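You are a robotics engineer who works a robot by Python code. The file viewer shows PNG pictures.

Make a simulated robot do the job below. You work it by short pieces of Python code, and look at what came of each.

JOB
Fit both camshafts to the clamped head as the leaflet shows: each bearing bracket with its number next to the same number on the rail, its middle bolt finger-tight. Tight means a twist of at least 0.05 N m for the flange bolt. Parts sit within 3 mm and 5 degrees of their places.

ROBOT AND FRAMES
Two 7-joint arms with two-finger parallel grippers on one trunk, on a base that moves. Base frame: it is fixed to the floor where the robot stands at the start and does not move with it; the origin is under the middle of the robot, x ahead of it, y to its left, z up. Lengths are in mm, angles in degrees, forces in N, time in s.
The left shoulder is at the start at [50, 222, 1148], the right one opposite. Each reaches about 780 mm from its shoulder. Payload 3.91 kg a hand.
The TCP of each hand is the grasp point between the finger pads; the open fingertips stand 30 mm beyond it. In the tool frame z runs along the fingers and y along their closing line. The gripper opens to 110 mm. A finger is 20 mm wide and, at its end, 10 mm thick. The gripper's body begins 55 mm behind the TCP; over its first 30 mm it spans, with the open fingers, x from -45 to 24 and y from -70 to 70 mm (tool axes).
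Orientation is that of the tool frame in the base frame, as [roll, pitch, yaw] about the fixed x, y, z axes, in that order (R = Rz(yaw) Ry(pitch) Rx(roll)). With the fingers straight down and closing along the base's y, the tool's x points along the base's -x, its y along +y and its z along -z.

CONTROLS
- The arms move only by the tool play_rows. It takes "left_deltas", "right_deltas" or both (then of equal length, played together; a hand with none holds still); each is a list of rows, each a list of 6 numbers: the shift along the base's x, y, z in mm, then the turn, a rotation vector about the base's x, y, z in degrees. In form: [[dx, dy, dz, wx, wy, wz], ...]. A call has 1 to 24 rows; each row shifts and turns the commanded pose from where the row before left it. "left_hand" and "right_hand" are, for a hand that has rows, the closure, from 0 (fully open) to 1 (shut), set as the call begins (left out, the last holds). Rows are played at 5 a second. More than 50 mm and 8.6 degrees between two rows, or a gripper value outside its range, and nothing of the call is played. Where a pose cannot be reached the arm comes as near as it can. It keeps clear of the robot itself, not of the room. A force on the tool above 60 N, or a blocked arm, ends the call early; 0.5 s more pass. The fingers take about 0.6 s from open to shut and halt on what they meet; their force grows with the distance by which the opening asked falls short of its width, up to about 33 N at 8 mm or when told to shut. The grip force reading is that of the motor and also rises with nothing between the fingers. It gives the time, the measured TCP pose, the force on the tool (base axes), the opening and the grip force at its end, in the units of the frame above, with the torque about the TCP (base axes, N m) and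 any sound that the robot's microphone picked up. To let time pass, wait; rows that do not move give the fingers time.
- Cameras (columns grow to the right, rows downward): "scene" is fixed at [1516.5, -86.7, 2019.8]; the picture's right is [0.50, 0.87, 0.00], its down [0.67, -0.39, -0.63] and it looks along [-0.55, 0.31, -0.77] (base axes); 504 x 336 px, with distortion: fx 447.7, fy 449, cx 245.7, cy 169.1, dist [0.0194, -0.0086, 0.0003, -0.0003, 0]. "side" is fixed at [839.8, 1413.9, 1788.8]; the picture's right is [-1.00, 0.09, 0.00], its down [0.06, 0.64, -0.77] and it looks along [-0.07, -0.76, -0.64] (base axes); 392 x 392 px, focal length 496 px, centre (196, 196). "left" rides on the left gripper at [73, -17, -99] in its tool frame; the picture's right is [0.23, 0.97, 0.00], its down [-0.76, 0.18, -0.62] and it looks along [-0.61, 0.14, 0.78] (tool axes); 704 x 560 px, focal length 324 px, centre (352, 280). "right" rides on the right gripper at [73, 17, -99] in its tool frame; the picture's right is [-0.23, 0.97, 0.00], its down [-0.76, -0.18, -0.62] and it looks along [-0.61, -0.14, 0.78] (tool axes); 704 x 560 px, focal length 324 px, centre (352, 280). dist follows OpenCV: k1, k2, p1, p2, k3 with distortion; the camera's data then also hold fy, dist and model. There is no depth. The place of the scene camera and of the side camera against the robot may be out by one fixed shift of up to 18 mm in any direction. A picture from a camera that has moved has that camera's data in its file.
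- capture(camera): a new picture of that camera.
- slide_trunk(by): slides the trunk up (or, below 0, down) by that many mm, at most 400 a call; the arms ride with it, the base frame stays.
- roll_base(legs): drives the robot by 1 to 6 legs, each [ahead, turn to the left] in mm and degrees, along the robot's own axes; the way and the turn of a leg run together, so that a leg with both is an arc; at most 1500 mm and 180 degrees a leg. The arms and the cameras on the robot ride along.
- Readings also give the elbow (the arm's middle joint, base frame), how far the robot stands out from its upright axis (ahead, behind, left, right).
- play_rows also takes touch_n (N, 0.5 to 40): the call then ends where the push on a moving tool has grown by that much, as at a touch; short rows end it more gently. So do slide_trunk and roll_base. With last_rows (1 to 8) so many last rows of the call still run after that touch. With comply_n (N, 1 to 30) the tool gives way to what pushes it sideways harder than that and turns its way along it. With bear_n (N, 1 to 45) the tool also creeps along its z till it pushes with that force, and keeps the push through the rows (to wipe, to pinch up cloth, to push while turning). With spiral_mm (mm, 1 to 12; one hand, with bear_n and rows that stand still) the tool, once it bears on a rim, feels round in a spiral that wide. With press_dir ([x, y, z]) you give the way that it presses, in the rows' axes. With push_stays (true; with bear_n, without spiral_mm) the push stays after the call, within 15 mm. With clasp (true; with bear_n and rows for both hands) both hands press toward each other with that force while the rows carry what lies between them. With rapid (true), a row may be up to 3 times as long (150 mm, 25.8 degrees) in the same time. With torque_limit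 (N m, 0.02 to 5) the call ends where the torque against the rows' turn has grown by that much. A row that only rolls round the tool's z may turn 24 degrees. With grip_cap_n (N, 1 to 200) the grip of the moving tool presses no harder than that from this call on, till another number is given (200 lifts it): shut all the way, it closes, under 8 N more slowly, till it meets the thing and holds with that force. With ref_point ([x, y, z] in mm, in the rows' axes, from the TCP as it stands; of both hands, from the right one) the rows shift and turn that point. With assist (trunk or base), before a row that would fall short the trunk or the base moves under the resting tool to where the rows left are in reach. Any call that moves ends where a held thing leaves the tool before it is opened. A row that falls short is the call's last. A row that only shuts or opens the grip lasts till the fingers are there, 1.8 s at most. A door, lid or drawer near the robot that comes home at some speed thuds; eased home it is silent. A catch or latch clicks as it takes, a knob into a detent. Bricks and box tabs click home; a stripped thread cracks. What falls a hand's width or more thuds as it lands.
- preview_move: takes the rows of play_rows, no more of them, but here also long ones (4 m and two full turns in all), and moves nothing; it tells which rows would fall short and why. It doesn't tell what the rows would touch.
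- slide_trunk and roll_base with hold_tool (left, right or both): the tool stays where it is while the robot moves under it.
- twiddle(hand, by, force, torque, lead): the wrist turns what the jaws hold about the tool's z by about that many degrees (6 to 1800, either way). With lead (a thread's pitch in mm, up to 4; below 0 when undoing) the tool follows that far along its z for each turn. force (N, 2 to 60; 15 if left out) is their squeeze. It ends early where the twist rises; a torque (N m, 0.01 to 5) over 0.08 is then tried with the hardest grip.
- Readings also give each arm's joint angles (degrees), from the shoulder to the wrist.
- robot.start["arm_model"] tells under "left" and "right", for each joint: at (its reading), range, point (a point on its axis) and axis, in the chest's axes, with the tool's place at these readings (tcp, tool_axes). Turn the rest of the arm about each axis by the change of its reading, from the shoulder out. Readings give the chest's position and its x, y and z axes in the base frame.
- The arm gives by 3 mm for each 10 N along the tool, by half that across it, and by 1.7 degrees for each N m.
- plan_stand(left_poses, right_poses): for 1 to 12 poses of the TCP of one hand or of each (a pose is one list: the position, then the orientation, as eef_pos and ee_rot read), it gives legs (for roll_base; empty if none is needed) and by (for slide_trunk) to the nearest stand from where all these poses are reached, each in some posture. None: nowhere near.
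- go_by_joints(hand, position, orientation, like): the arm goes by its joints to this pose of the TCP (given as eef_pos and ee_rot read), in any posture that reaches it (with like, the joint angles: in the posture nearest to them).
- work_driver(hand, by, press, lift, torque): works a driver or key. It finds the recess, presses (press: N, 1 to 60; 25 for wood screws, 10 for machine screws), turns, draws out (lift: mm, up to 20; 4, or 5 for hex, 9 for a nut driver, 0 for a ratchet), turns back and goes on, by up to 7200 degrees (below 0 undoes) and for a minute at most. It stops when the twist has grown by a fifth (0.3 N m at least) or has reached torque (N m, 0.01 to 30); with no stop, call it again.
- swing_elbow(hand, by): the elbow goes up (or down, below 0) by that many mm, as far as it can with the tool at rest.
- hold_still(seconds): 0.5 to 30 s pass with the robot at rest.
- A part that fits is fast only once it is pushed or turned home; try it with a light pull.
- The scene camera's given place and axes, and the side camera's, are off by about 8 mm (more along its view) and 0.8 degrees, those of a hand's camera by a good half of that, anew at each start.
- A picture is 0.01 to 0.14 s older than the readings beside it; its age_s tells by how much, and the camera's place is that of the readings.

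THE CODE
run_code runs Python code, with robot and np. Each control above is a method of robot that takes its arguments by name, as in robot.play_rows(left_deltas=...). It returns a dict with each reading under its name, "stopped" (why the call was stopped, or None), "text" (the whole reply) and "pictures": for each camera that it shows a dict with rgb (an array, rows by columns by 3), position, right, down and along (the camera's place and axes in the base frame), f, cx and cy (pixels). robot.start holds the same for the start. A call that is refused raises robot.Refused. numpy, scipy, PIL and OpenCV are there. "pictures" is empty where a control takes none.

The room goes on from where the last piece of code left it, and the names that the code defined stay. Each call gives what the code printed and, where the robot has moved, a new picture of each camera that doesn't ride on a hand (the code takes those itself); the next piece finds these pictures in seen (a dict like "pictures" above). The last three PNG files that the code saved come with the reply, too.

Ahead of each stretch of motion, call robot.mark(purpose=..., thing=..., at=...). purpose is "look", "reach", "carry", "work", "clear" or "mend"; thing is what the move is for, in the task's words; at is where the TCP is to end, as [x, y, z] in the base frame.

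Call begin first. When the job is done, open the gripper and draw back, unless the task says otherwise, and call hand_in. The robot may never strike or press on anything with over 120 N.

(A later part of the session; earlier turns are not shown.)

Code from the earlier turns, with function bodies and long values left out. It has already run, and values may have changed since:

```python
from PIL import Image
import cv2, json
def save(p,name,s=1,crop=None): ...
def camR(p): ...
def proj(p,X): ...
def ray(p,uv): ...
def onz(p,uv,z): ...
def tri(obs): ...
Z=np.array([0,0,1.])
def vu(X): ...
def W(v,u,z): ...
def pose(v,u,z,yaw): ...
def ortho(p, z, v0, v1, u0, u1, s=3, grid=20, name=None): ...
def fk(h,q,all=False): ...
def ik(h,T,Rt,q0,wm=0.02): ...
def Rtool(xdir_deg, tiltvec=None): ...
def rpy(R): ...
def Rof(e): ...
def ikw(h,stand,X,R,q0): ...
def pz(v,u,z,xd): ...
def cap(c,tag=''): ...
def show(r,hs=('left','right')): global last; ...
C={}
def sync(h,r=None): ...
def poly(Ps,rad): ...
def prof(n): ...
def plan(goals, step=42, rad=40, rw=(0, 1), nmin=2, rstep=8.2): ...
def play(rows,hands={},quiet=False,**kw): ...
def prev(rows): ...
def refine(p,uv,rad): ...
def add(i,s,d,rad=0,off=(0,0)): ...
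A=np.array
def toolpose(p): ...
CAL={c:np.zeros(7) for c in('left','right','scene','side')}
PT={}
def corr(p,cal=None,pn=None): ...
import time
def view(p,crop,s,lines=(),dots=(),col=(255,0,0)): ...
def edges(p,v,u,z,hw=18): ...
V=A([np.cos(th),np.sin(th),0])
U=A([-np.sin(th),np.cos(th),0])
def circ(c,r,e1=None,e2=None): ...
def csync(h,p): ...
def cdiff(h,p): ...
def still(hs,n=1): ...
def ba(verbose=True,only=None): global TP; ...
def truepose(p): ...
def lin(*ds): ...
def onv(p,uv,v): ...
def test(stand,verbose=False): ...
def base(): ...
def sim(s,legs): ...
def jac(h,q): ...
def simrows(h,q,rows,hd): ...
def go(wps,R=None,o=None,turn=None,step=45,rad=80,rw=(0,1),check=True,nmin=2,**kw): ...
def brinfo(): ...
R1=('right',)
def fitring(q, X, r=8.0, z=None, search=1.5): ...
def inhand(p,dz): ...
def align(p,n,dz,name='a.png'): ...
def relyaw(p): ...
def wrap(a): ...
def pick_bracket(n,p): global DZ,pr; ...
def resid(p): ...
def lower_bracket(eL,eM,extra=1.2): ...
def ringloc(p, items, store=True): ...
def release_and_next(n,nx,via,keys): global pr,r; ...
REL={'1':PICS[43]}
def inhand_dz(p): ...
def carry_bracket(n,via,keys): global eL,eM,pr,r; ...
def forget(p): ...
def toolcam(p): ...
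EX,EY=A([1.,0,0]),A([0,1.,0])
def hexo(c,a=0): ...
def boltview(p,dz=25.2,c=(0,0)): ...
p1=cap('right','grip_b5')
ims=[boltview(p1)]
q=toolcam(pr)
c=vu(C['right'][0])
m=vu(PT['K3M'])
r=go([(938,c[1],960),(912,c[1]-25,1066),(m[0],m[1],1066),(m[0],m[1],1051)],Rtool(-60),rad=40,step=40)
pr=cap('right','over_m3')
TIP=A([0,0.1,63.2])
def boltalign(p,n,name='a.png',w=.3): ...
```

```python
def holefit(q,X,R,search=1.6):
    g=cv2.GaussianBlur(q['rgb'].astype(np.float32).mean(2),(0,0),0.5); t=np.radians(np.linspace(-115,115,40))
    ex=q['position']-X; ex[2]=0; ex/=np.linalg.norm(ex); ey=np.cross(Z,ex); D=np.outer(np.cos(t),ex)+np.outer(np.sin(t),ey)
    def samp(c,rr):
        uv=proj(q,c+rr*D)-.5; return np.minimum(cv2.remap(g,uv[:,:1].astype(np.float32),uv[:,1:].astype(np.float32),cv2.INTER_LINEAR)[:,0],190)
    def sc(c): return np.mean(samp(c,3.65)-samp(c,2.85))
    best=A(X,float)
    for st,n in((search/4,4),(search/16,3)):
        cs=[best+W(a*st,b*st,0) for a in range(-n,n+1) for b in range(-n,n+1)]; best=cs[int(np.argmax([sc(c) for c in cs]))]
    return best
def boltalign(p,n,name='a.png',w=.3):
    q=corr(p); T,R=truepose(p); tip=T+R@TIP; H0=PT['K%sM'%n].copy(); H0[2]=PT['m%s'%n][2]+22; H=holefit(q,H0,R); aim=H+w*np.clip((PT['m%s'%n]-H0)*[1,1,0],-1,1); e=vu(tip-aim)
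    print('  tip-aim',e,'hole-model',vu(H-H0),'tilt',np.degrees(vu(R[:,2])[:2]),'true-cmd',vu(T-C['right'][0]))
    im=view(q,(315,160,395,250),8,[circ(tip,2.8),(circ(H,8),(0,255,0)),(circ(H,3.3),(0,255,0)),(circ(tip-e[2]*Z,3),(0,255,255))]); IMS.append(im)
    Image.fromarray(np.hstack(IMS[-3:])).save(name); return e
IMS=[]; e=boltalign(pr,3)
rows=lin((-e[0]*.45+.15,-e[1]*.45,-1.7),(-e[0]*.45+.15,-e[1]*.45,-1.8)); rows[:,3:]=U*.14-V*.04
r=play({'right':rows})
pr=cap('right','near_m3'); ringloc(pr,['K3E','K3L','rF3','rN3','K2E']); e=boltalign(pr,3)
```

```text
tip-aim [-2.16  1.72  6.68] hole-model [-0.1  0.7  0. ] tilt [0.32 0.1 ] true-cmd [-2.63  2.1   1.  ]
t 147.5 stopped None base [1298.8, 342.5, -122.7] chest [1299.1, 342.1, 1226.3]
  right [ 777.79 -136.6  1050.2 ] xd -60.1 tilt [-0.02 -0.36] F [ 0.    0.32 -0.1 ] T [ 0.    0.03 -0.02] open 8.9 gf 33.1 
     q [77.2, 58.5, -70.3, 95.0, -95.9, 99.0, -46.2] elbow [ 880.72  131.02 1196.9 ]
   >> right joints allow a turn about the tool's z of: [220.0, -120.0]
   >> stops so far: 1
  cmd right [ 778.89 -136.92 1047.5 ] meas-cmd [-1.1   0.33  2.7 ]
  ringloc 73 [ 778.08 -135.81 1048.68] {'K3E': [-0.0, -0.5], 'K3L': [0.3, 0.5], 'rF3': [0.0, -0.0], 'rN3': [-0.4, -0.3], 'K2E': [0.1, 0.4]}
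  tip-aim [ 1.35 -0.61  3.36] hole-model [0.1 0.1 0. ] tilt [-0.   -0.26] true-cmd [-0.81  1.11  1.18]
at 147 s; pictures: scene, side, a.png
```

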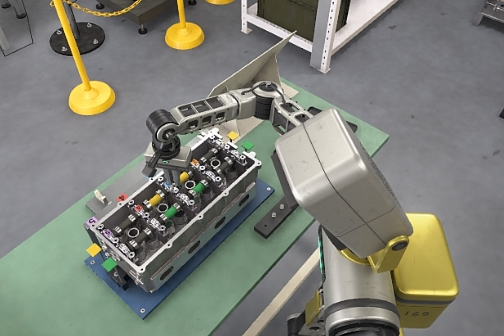

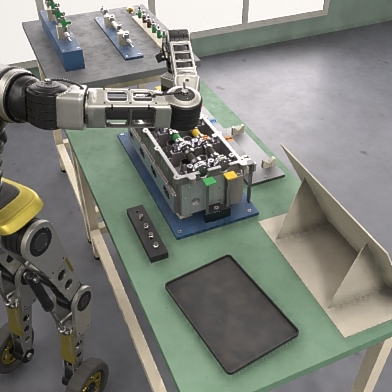

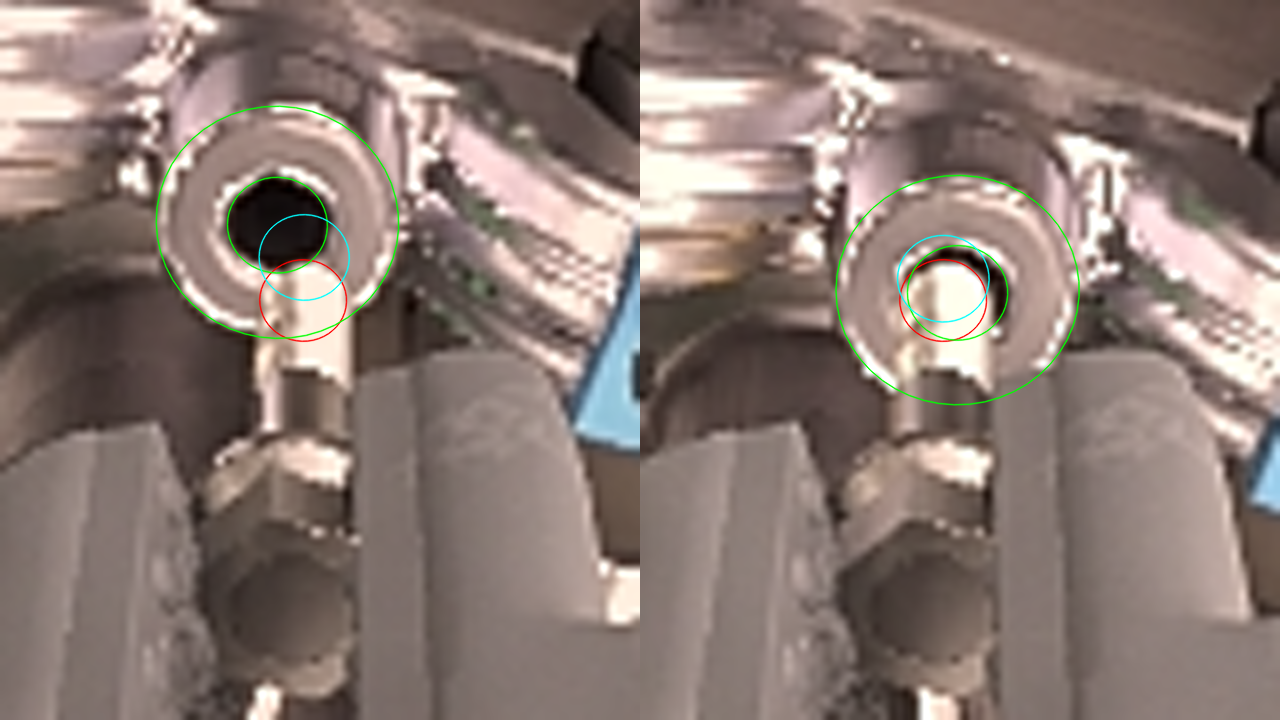

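```python
r=play({'right':lin((-1.0,.45,-1.8))})
pr=cap('right','near_m3b'); ringloc(pr,['K3E','K3L','rF3','rN3','K2E']); e=boltalign(pr,3)
if np.hypot(*e[:2])<0.8:
    r=play({'right':lin((-e[0]*.5,-e[1]*.5,-1.5),*[(0,0,-1.5)]*3,*[(0,0,-3)]*5,*[(0,0,-1.5)]*4)},touch_n=3)
    pr=cap('right','in_m3'); ringloc(pr,['K3E','K3L','rF3','rN3']); e=boltalign(pr,3)
```

```text
t 147.9 stopped None base [1298.8, 342.5, -122.7] chest [1299.0, 342.2, 1226.3]
  right [ 778.74 -136.92 1047.1 ] xd -60.2 tilt [-0.02 -0.36] F [0.07 0.51 0.3 ] T [ 0.03 -0.    0.04] open 8.9 gf 33.2 
     q [76.9, 58.6, -70.3, 95.0, -96.0, 98.7, -46.3] elbow [ 878.02  133.31 1193.2 ]
   >> right joints allow a turn about the tool's z of: [220.0, -120.0]
   >> stops so far: 1
  cmd right [ 777.89 -136.47 1045.7 ] meas-cmd [ 0.85 -0.44  1.4 ]
  ringloc 74 [ 777.64 -135.34 1046.71] {'K3E': [-0.1, -0.6], 'K3L': [0.5, 0.3], 'rF3': [-0.1, 0.1], 'rN3': [-0.4, 0.1], 'K2E': [0.4, 0.2]}
  tip-aim [ 0.87 -0.18  1.39] hole-model [0. 0. 0.] tilt [-0.13 -0.39] true-cmd [-0.25  1.13  1.01]
at 148 s; pictures: scene, side, a.png
```

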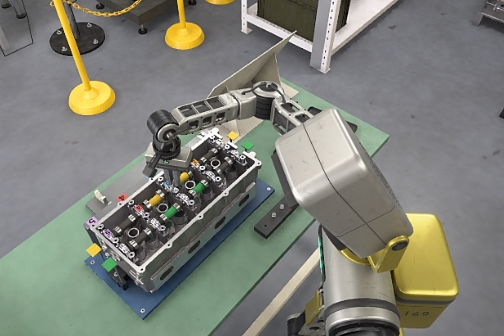

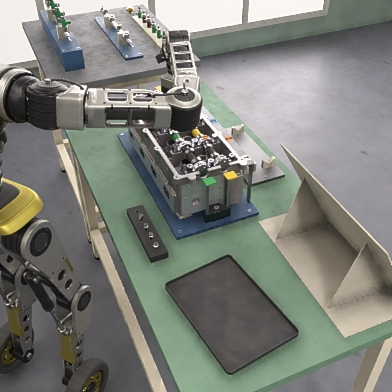

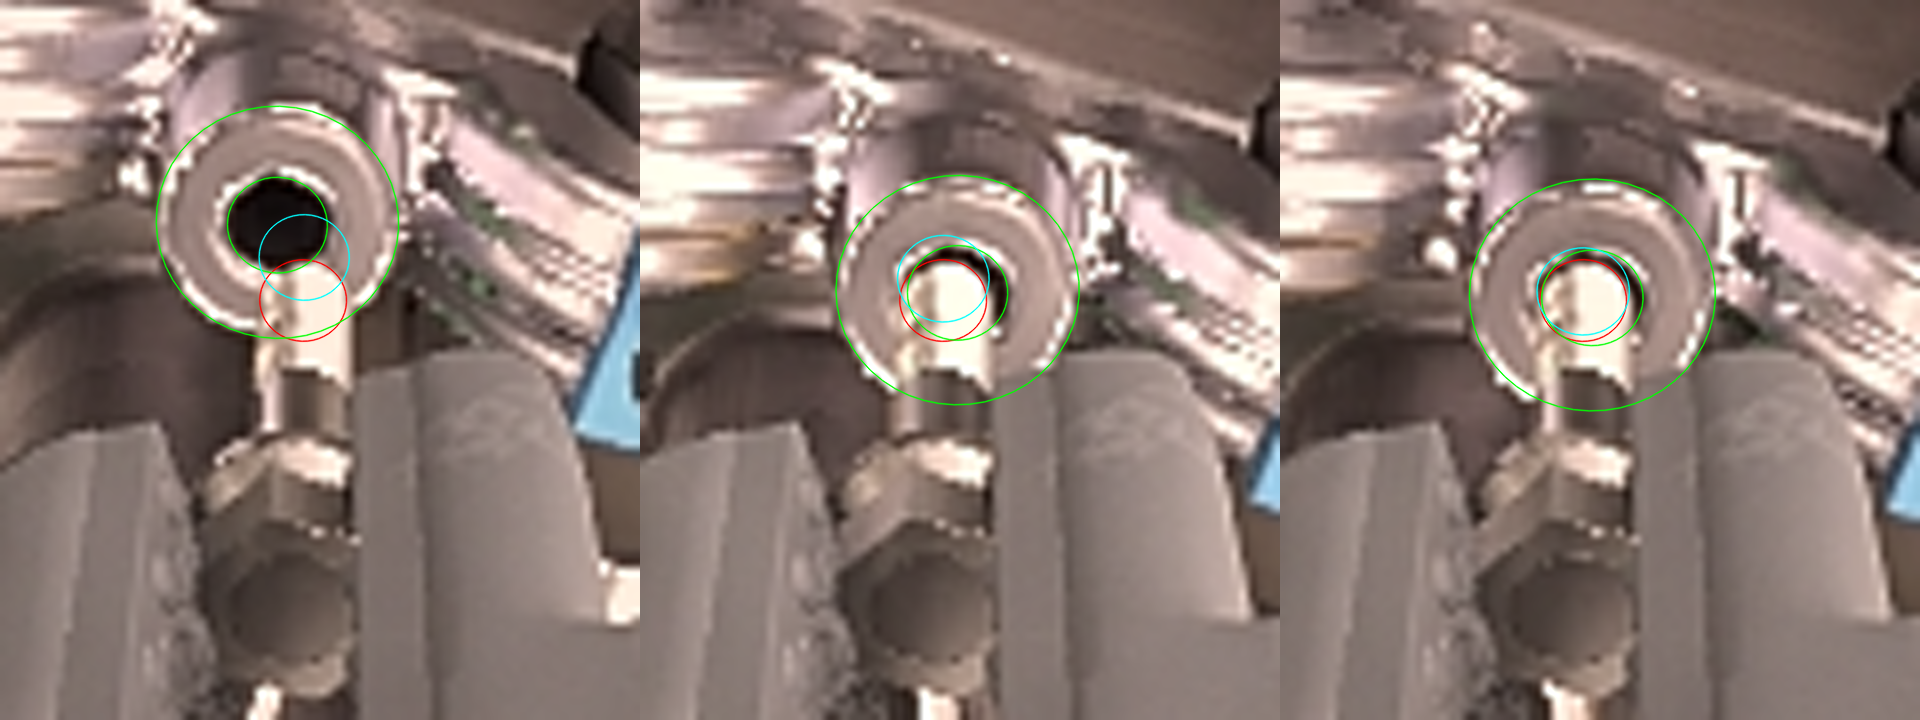

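```python
r=play({'right':lin((-.8,.15,-1.0),*[(0,0,-1.5)]*3,*[(0,0,-3)]*5,*[(0,0,-1.5)]*5)},touch_n=3)
pr=cap('right','in_m3'); ringloc(pr,['K3E','K3L','rF3','rN3']); e=boltalign(pr,3)
```

```text
t 149.3 stopped stopped in row 5 (right hand): the force on the tool changed by as much as was asked; the commanded pose now lies on the row's line, as far along as the tool got base [1298.8, 342.5, -122.7] chest [1299.1, 342.2, 1226.2]
  right [ 776.18 -136.37 1045.8 ] xd -60.2 tilt [-0.07 -0.27] F [-0.19  0.7   0.1 ] T [ 0.04 -0.01  0.  ] open 8.9 gf 33.2 
     q [76.8, 58.4, -70.4, 94.5, -96.2, 98.5, -46.6] elbow [ 878.74  133.27 1192.9 ]
   >> right joints allow a turn about the tool's z of: [220.0, -120.0]
   >> stops so far: 1
   >> stopped in row 5 (right hand): the force on the tool changed by as much as was asked; the commanded pose now lies on the row's line, as far along as the tool got
  cmd right [ 777.09 -136.32 1017.7 ] meas-cmd [-0.91 -0.04 28.1 ]
  ringloc 75 [ 776.05 -135.55 1044.76] {'K3E': [-0.2, -0.6], 'K3L': [0.5, 0.5], 'rF3': [0.2, -0.0], 'rN3': [-0.4, 0.2]}
  tip-aim [-0.97 -0.63 -0.56] hole-model [0.3 0.3 0. ] tilt [-0.09 -0.33] true-cmd [-0.13  0.81 -1.04]
at 149 s; pictures: scene, side, a.png
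```

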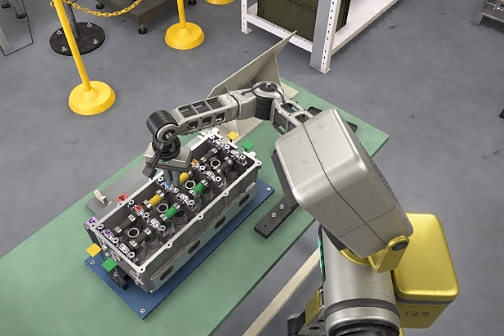

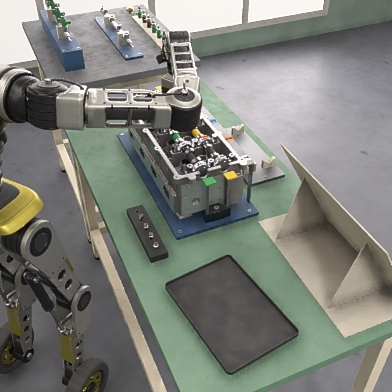

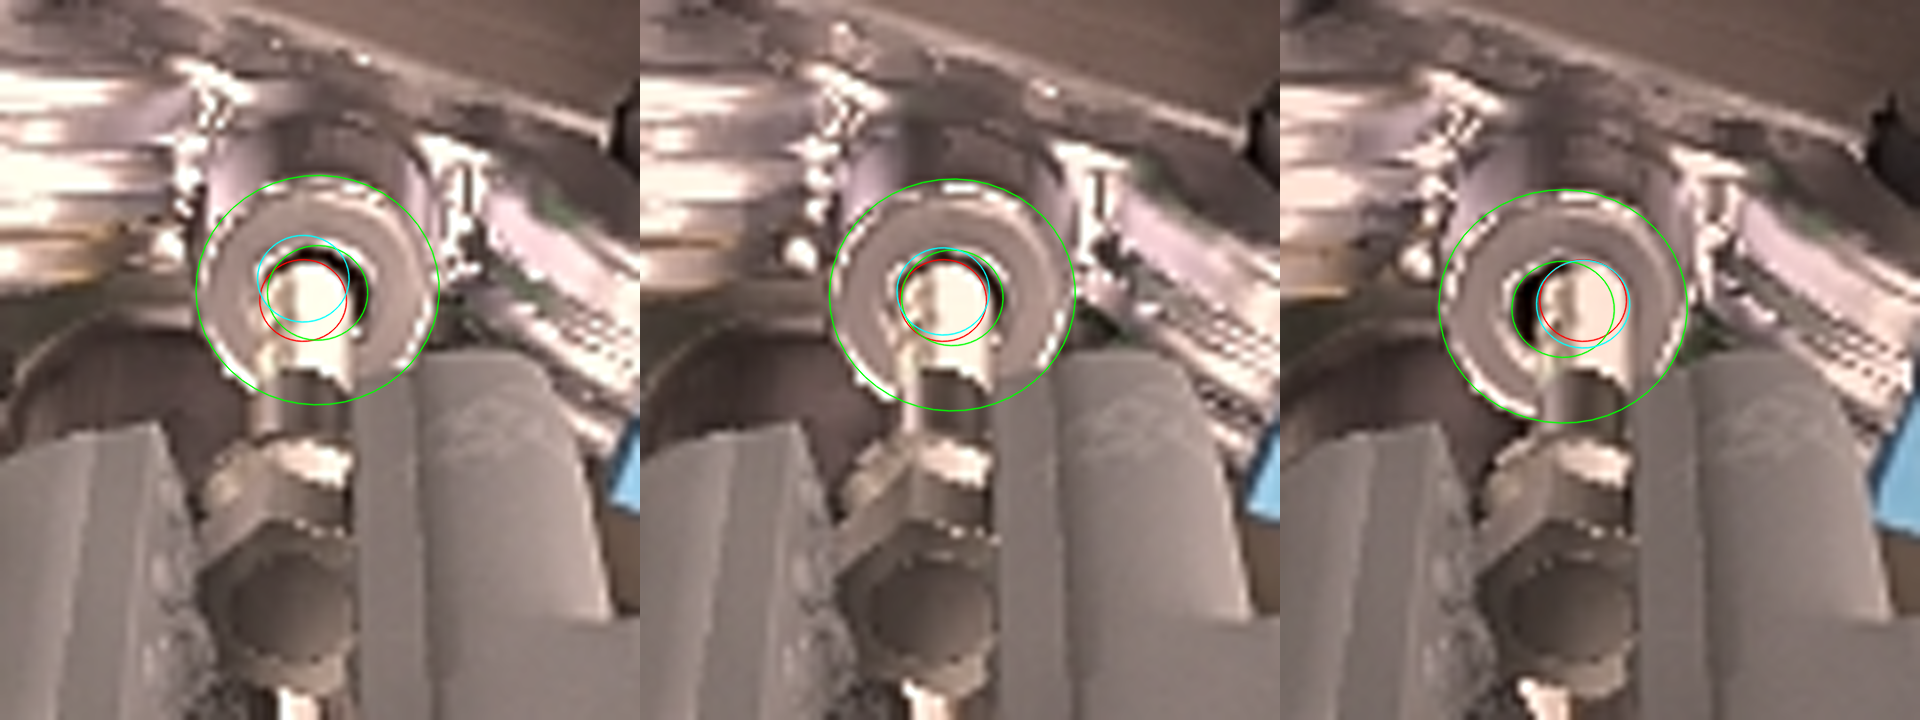

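```python
C['right'][0]=(C['right'][0]+2*truepose(pr)[0])/3
r=play({'right':lin((.95,.45,0.2),(0,0,0))})
time.sleep(.4)
pr=cap('right','rim_m3'); ringloc(pr,['K3E','K3L','rF3','rN3']); e=boltalign(pr,3,w=0)
```

```text
t 149.9 stopped None base [1298.8, 342.5, -122.7] chest [1299.1, 342.2, 1226.2]
  right [ 777.7  -135.62 1044.2 ] xd -60.2 tilt [-0.02 -0.36] F [-0.34  0.86  0.8 ] T [ 0.03 -0.02  0.01] open 8.9 gf 33.6 
     q [76.7, 58.6, -70.4, 95.1, -96.2, 98.4, -46.3] elbow [ 877.86  133.15 1194.9 ]
   >> right joints allow a turn about the tool's z of: [220.0, -120.0]
   >> stops so far: 1
  cmd right [ 777.05 -135.38 1045.3 ] meas-cmd [ 0.66 -0.24 -1.1 ]
  ringloc 76 [ 777.49 -135.47 1044.84] {'K3E': [-0.3, -0.5], 'K3L': [0.4, 0.5], 'rF3': [0.1, 0.1], 'rN3': [-0.3, -0.2]}
  tip-aim [ 1.68 -1.03 -0.48] hole-model [-1.   0.7  0. ] tilt [-0.02 -0.33] true-cmd [ 0.45 -0.1  -0.47]
at 150 s; pictures: scene, side, a.png
```

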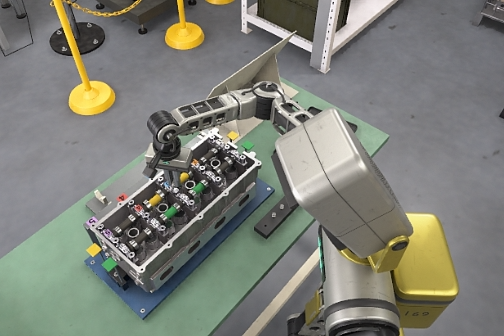

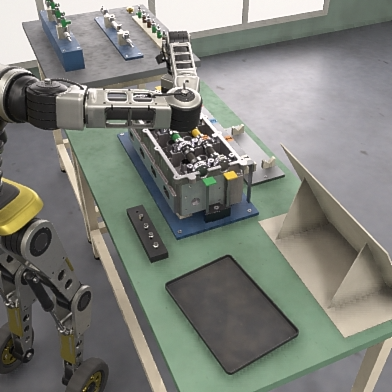

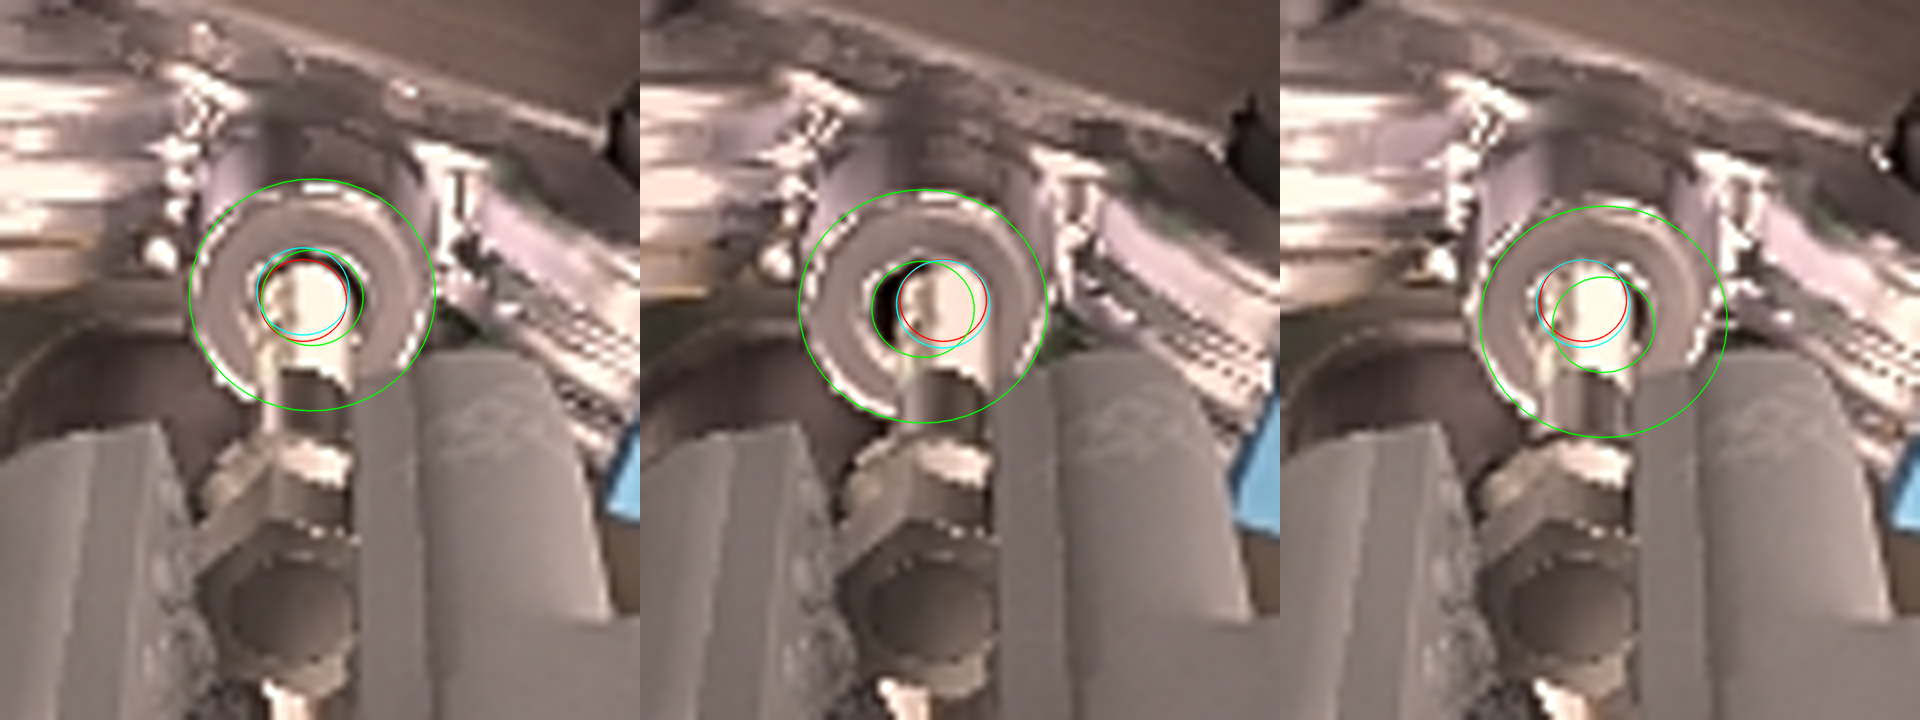

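```python
r=play({'right':lin((-.25,.6,0),(0,0,-1),*[(0,0,-1.5)]*2,*[(0,0,-3)]*5,*[(0,0,-1.5)]*5)},touch_n=3)
pr=cap('right','in_m3'); ringloc(pr,['K3E','K3L','rF3','rN3']); e=boltalign(pr,3,w=0)
```

```text
t 153.4 stopped stopped in row 14 (right hand): the force on the tool changed by as much as was asked; the commanded pose now lies on the row's line, as far along as the tool got base [1298.8, 342.6, -122.7] chest [1298.9, 341.9, 1226.2]
  right [ 776.35 -134.95 1020.5 ] xd -60.3 tilt [-0.2  -0.46] F [-2.2  -2.74  0.7 ] T [ 0.02 -0.02  0.04] open 8.9 gf 32.8 
     q [73.9, 58.9, -71.2, 95.0, -97.9, 94.9, -46.6] elbow [ 881.62  137.68 1185.6 ]
   >> right joints allow a turn about the tool's z of: [220.0, -120.0]
   >> stops so far: 1
   >> stopped in row 14 (right hand): the force on the tool changed by as much as was asked; the commanded pose now lies on the row's line, as far along as the tool got
  cmd right [ 776.8  -134.78 1018.8 ] meas-cmd [-0.45 -0.17  1.7 ]
  ringloc 77 [ 776.43 -134.97 1020.  ] {'K3E': [-1.1, -0.5], 'K3L': [0.1, 0.6], 'rF3': [0.7, 0.0], 'rN3': [0.1, -0.1]}
  tip-aim [  0.26  -1.98 -25.31] hole-model [-1.2  1.9  0. ] tilt [-0.52 -0.56] true-cmd [ 0.08 -0.02 -0.5 ]
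at 153 s; pictures: scene, side, a.png
```

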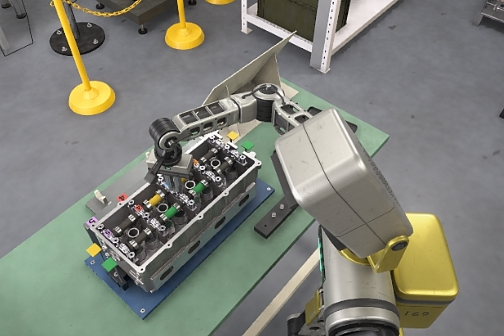

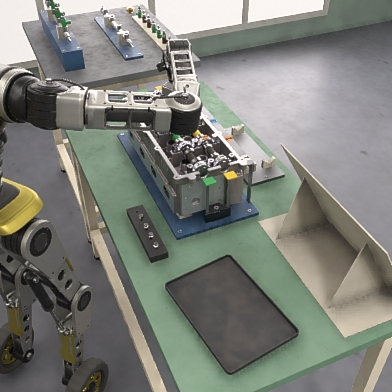

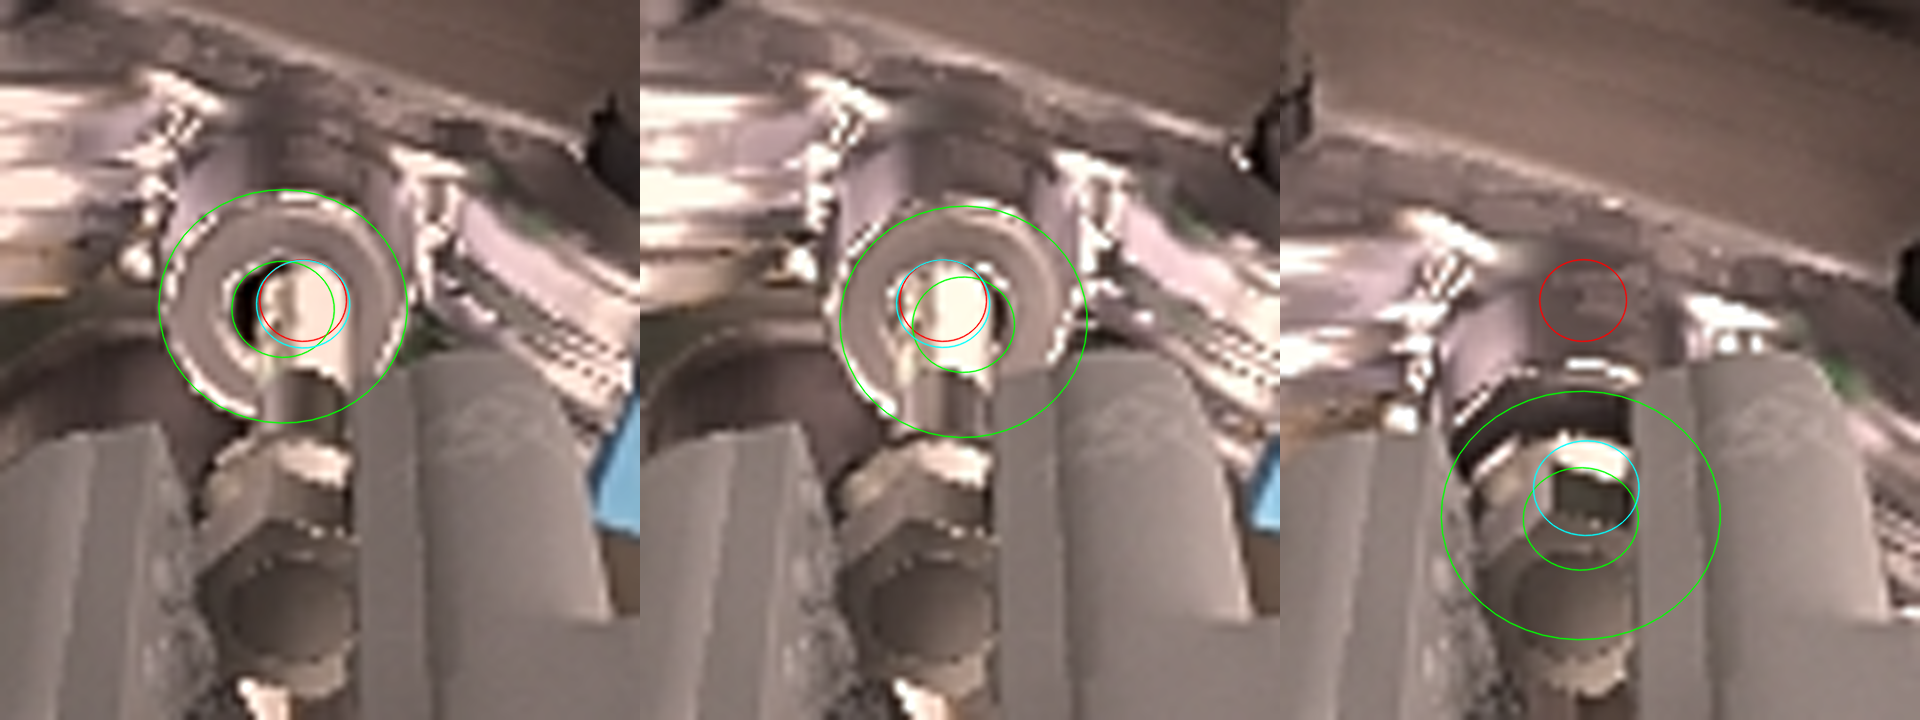

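```python
C['right'][0]=(C['right'][0]+2*truepose(pr)[0])/3
r=play({'right':lin((-.3,-.5,-.7),(0,0,-.8),(0,0,0),(0,0,0))},touch_n=5)
pr=cap('right','in_m3b'); ringloc(pr,['K3E','K3L','rF3','rN3'])
```

```text
t 154.4 stopped None base [1298.8, 342.6, -122.8] chest [1298.9, 342.2, 1226.3]
  right [ 776.47 -135.2  1020.5 ] xd -60.4 tilt [-0.45 -0.02] F [-4.59 -0.76  2.9 ] T [-0.09  0.01 -0.03] open 8.9 gf 33.4 
     q [74.0, 58.5, -71.4, 94.8, -98.3, 95.4, -46.4] elbow [ 879.73  134.94 1184.9 ]
   >> left_mean force: [0.14, -0.2, 0.28]
   >> right_mean force: [-2.83, -2.81, 1.87]
   >> right joints allow a turn about the tool's z of: [220.0, -120.0]
   >> stops so far: 1
  cmd right [ 776.1  -135.46 1018.67] meas-cmd [0.37 0.26 1.83]
  ringloc 78 [ 776.46 -135.28 1019.96] {'K3E': [-1.1, -0.5], 'K3L': [-0.1, 0.7], 'rF3': [0.6, 0.1], 'rN3': [0.2, -0.0]}
at 154 s; pictures: scene, side
```

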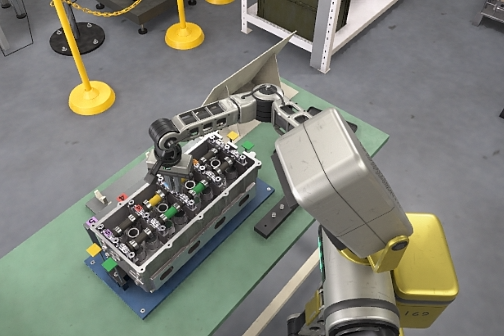

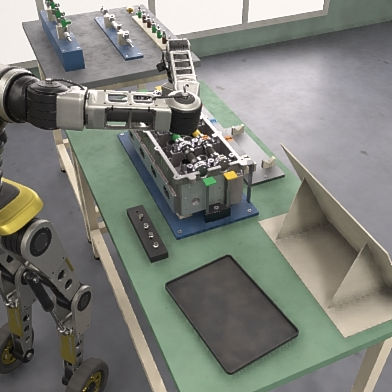

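```python
m=vu(PT['m3'])
robot.mark(purpose='work',thing='middle bolt of bracket 3',at=list(W(m[0],m[1],1015)))
r=robot.twiddle(hand='right',by=1800,force=20,torque=0.12,lead=1.0); show(r,R1); sync('right')
pr=cap('right','tw_m3'); cdiff('right',pr); save(pr['rgb'][:420],'right.png',2.4)
```

```text
t 214.0 stopped None base [1298.8, 342.5, -122.7] chest [1299.1, 342.1, 1226.3]
  right [ 775.96 -135.45 1016.6 ] xd 118.5 tilt [0.26 0.37] F [0.48 0.16 0.2 ] T [-0.01 -0.01  0.  ] open 15.9 gf 0.1 
     q [57.5, 52.7, -47.9, 94.0, -108.6, 106.0, 132.0] elbow [ 886.92  118.77 1135.2 ]
   >> left_mean force: [0.15, -0.16, -0.26]
   >> right_mean force: [0.08, 0.67, 0.29]
   >> stops so far: 1
   >> fingers rolled: 1800.0
   >> strokes: 11
  campose right [ 774.75 -135.93 1015.6 ] cam-cmd [-1.21 -0.48 -1.  ] [-0.01  0.12 -0.18]
at 214 s; pictures: scene, side, right.png
```

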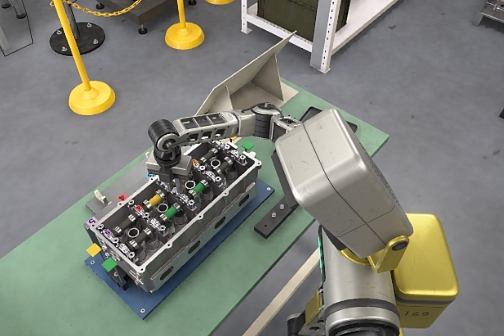

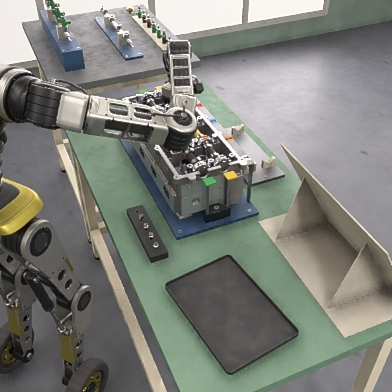

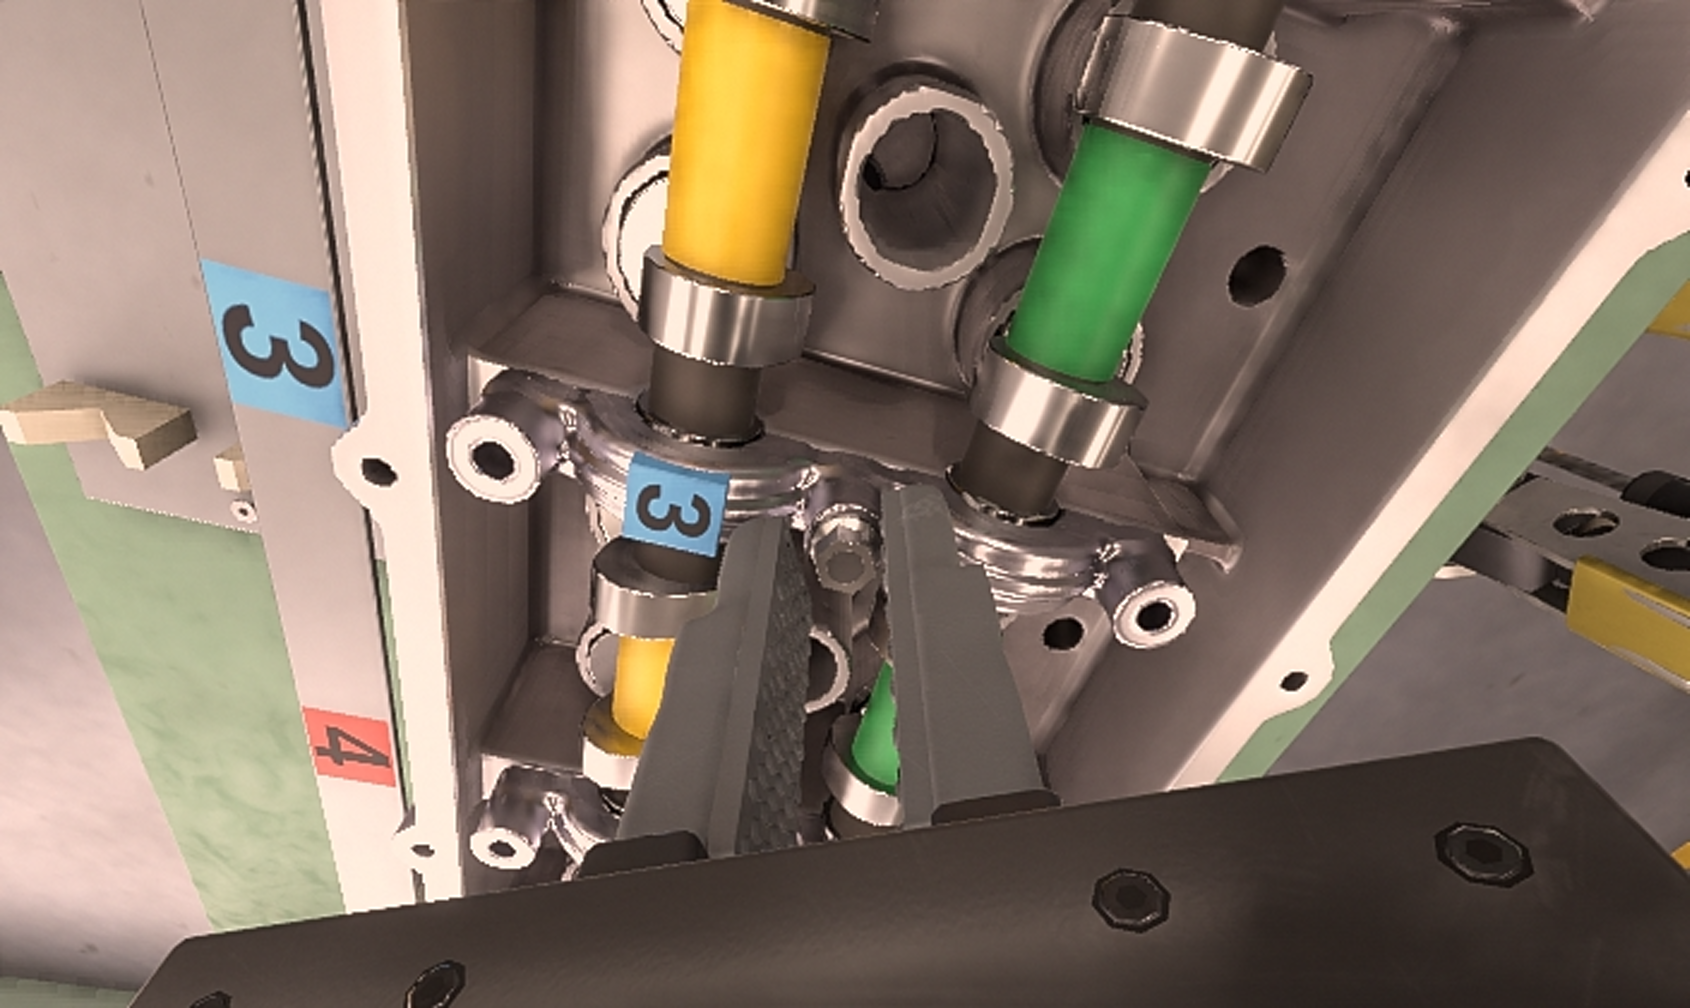

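```python
add(pr['id'],2.4,{'K3L':(494,461),'K3E':(1155,616),'rN3':(378,471),'rF3':(1294,681),'t2':(926,190),'rN4':(423,850),'p+':(242,511)}) if False else None
i1=boltview(pr)
r=robot.twiddle(hand='right',by=1080,force=20,torque=0.12,lead=1.0); show(r,R1); sync('right')
pr=cap('right','tw_m3b'); cdiff('right',pr); save(pr['rgb'][:420],'right.png',2.4)
Image.fromarray(np.hstack([i1,boltview(pr)])).save('a.png')
```

```text
t 223.8 stopped the twist at the wrist rose to the torque asked for base [1298.8, 342.5, -122.7] chest [1299.1, 342.1, 1226.3]
  right [ 777.2  -135.55 1016.6 ] xd -80.8 tilt [0.15 0.94] F [ 0.22 -0.29 -0.3 ] T [-0.    0.02 -0.02] open 15.9 gf 0.1 
     q [65.0, 55.7, -59.2, 93.9, -103.5, 101.3, -27.3] elbow [ 881.39  125.51 1158.6 ]
   >> left_mean force: [0.3, -0.16, -0.01]
   >> right_mean force: [-0.09, 0.07, 0.16]
   >> stops so far: 1
   >> fingers rolled: 6.0
   >> strokes: 2
  campose right [ 775.16 -134.96 1015.3 ] cam-cmd [-2.03  0.59 -1.3 ] [-0.04  0.02  0.08]
at 224 s; pictures: scene, side, right.png, a.png
```

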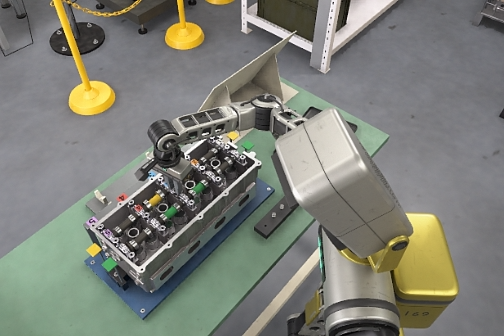

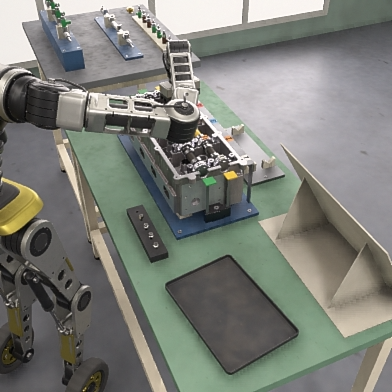

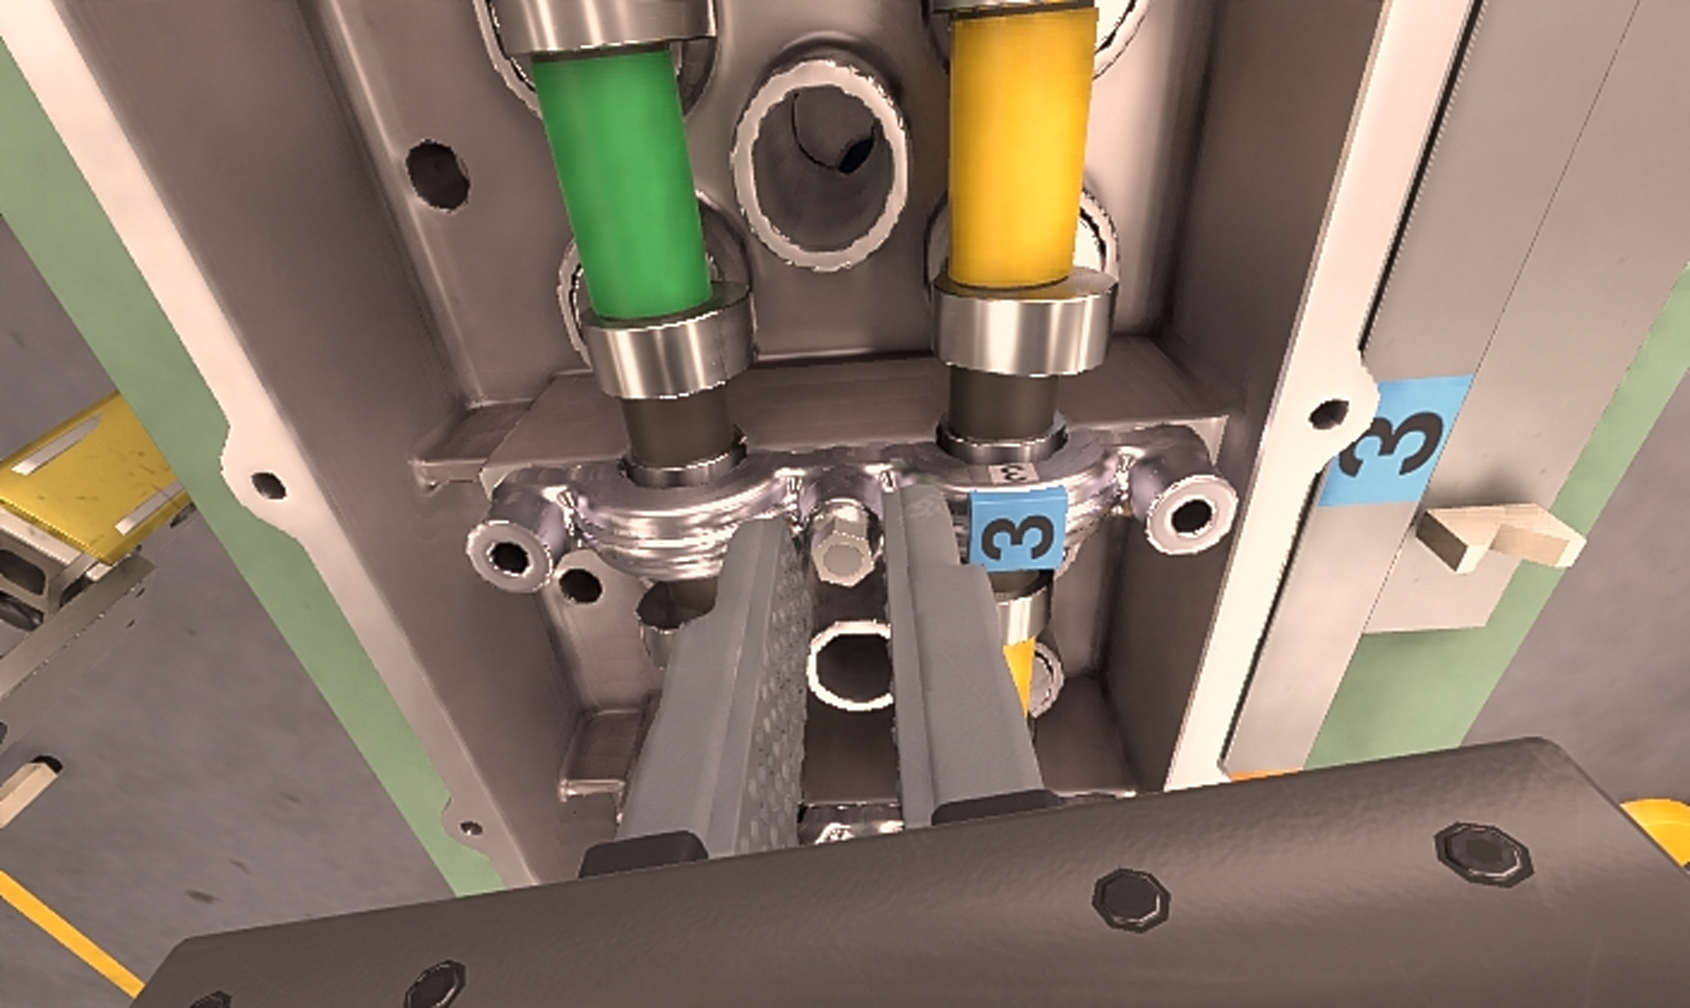

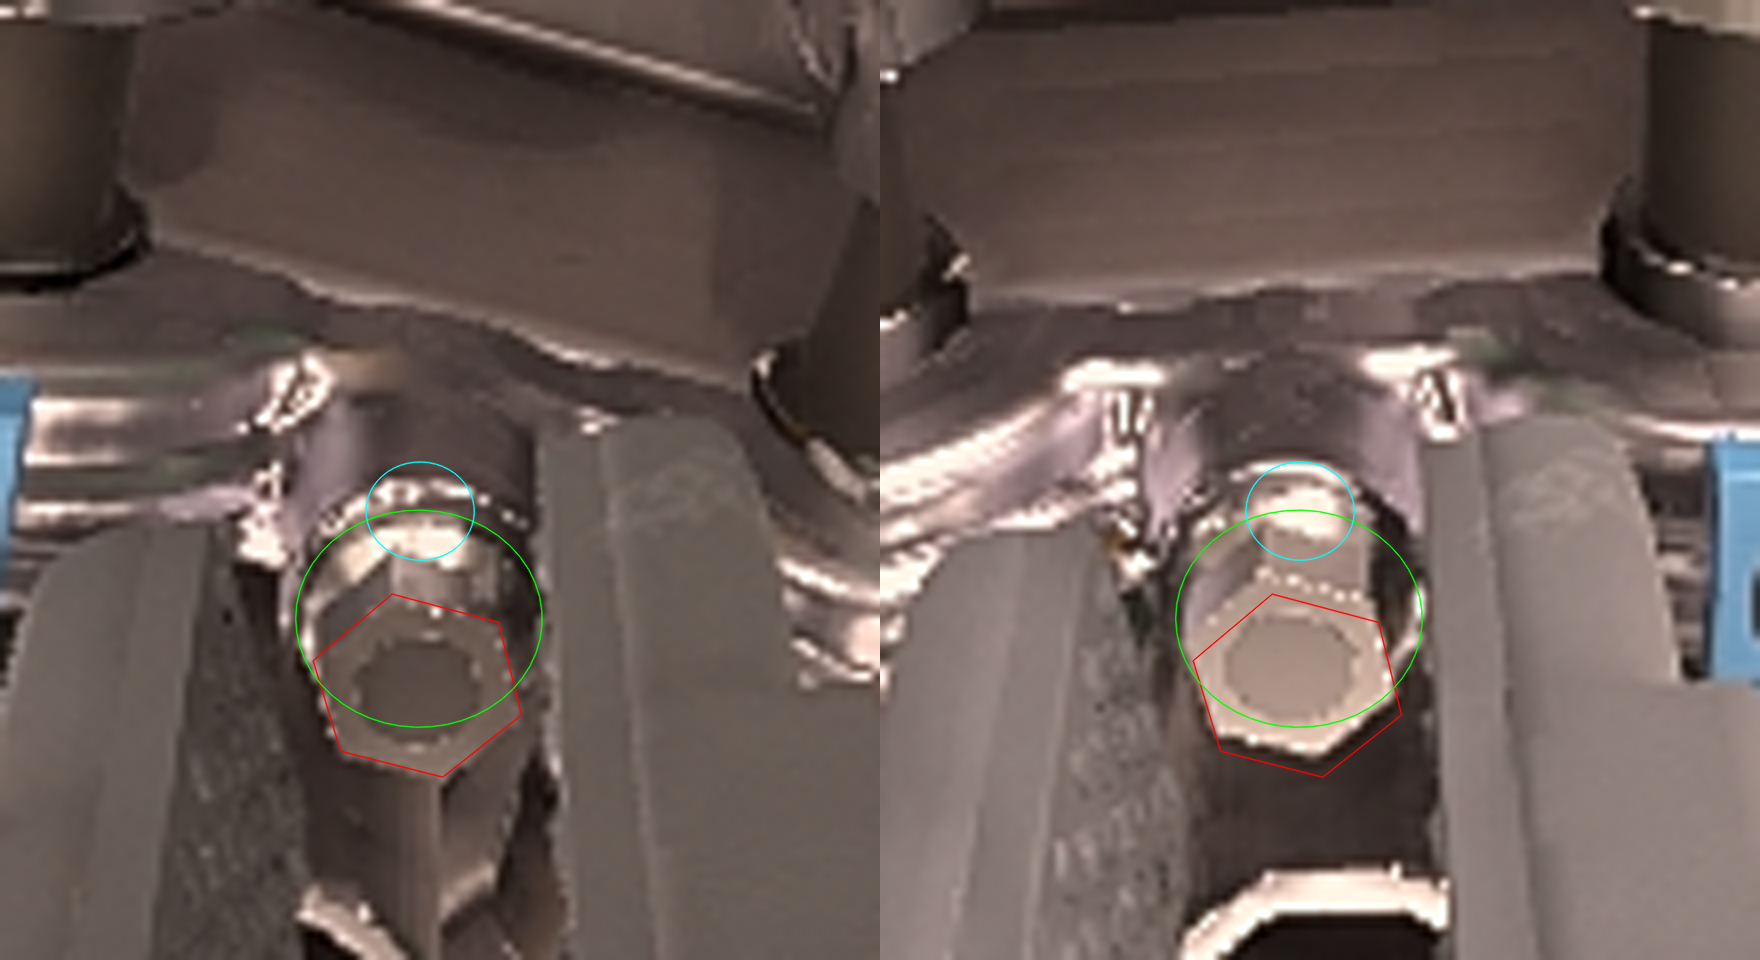

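```python
r=play(still(R1),{'right':0})
rows=np.zeros((6,6)); rows[:3,5]=-1.5
r=play({'right':rows},torque_limit=0.25)
pr=cap('right','chk_m3'); Image.fromarray(boltview(pr)).save('a.png')
```

```text
t 224.4 stopped None base [1298.8, 342.5, -122.7] chest [1299.1, 342.1, 1226.3]
  right [ 777.2  -135.55 1016.6 ] xd -80.8 tilt [0.15 0.94] F [ 0.6 -0.1  0. ] T [0.   0.01 0.01] open 8.8 gf 32.5 
     q [65.0, 55.7, -59.2, 93.9, -103.5, 101.3, -27.3] elbow [ 881.39  125.51 1158.6 ]
   >> left_mean force: [-0.03, 0.3, 0.2]
   >> right_mean force: [0.14, 0.02, 0.06]
   >> right joints allow a turn about the tool's z of: [200.0, -140.0]
   >> stops so far: 1
  cmd right [ 777.2  -135.55 1016.6 ] meas-cmd [0. 0. 0.]
t 226.5 stopped None base [1298.8, 342.5, -122.7] chest [1299.1, 342.1, 1226.3]
  right [ 777.23 -135.46 1016.6 ] xd -85.4 tilt [0.13 0.91] F [-1.14 -0.25 -0.1 ] T [0.04 0.02 0.03] open 8.9 gf 33.2 
     q [64.8, 55.6, -58.9, 93.9, -103.6, 101.4, -22.7] elbow [ 880.6   126.62 1156.8 ]
   >> left_mean force: [-0.09, 0.3, 0.11]
   >> right_mean force: [0.05, 0.02, 0.21]
   >> right joints allow a turn about the tool's z of: [200.0, -150.0]
   >> stops so far: 1
  cmd right [ 777.2  -135.55 1016.6 ] meas-cmd [0.03 0.09 0.  ]
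at 227 s; pictures: scene, side, a.png
```

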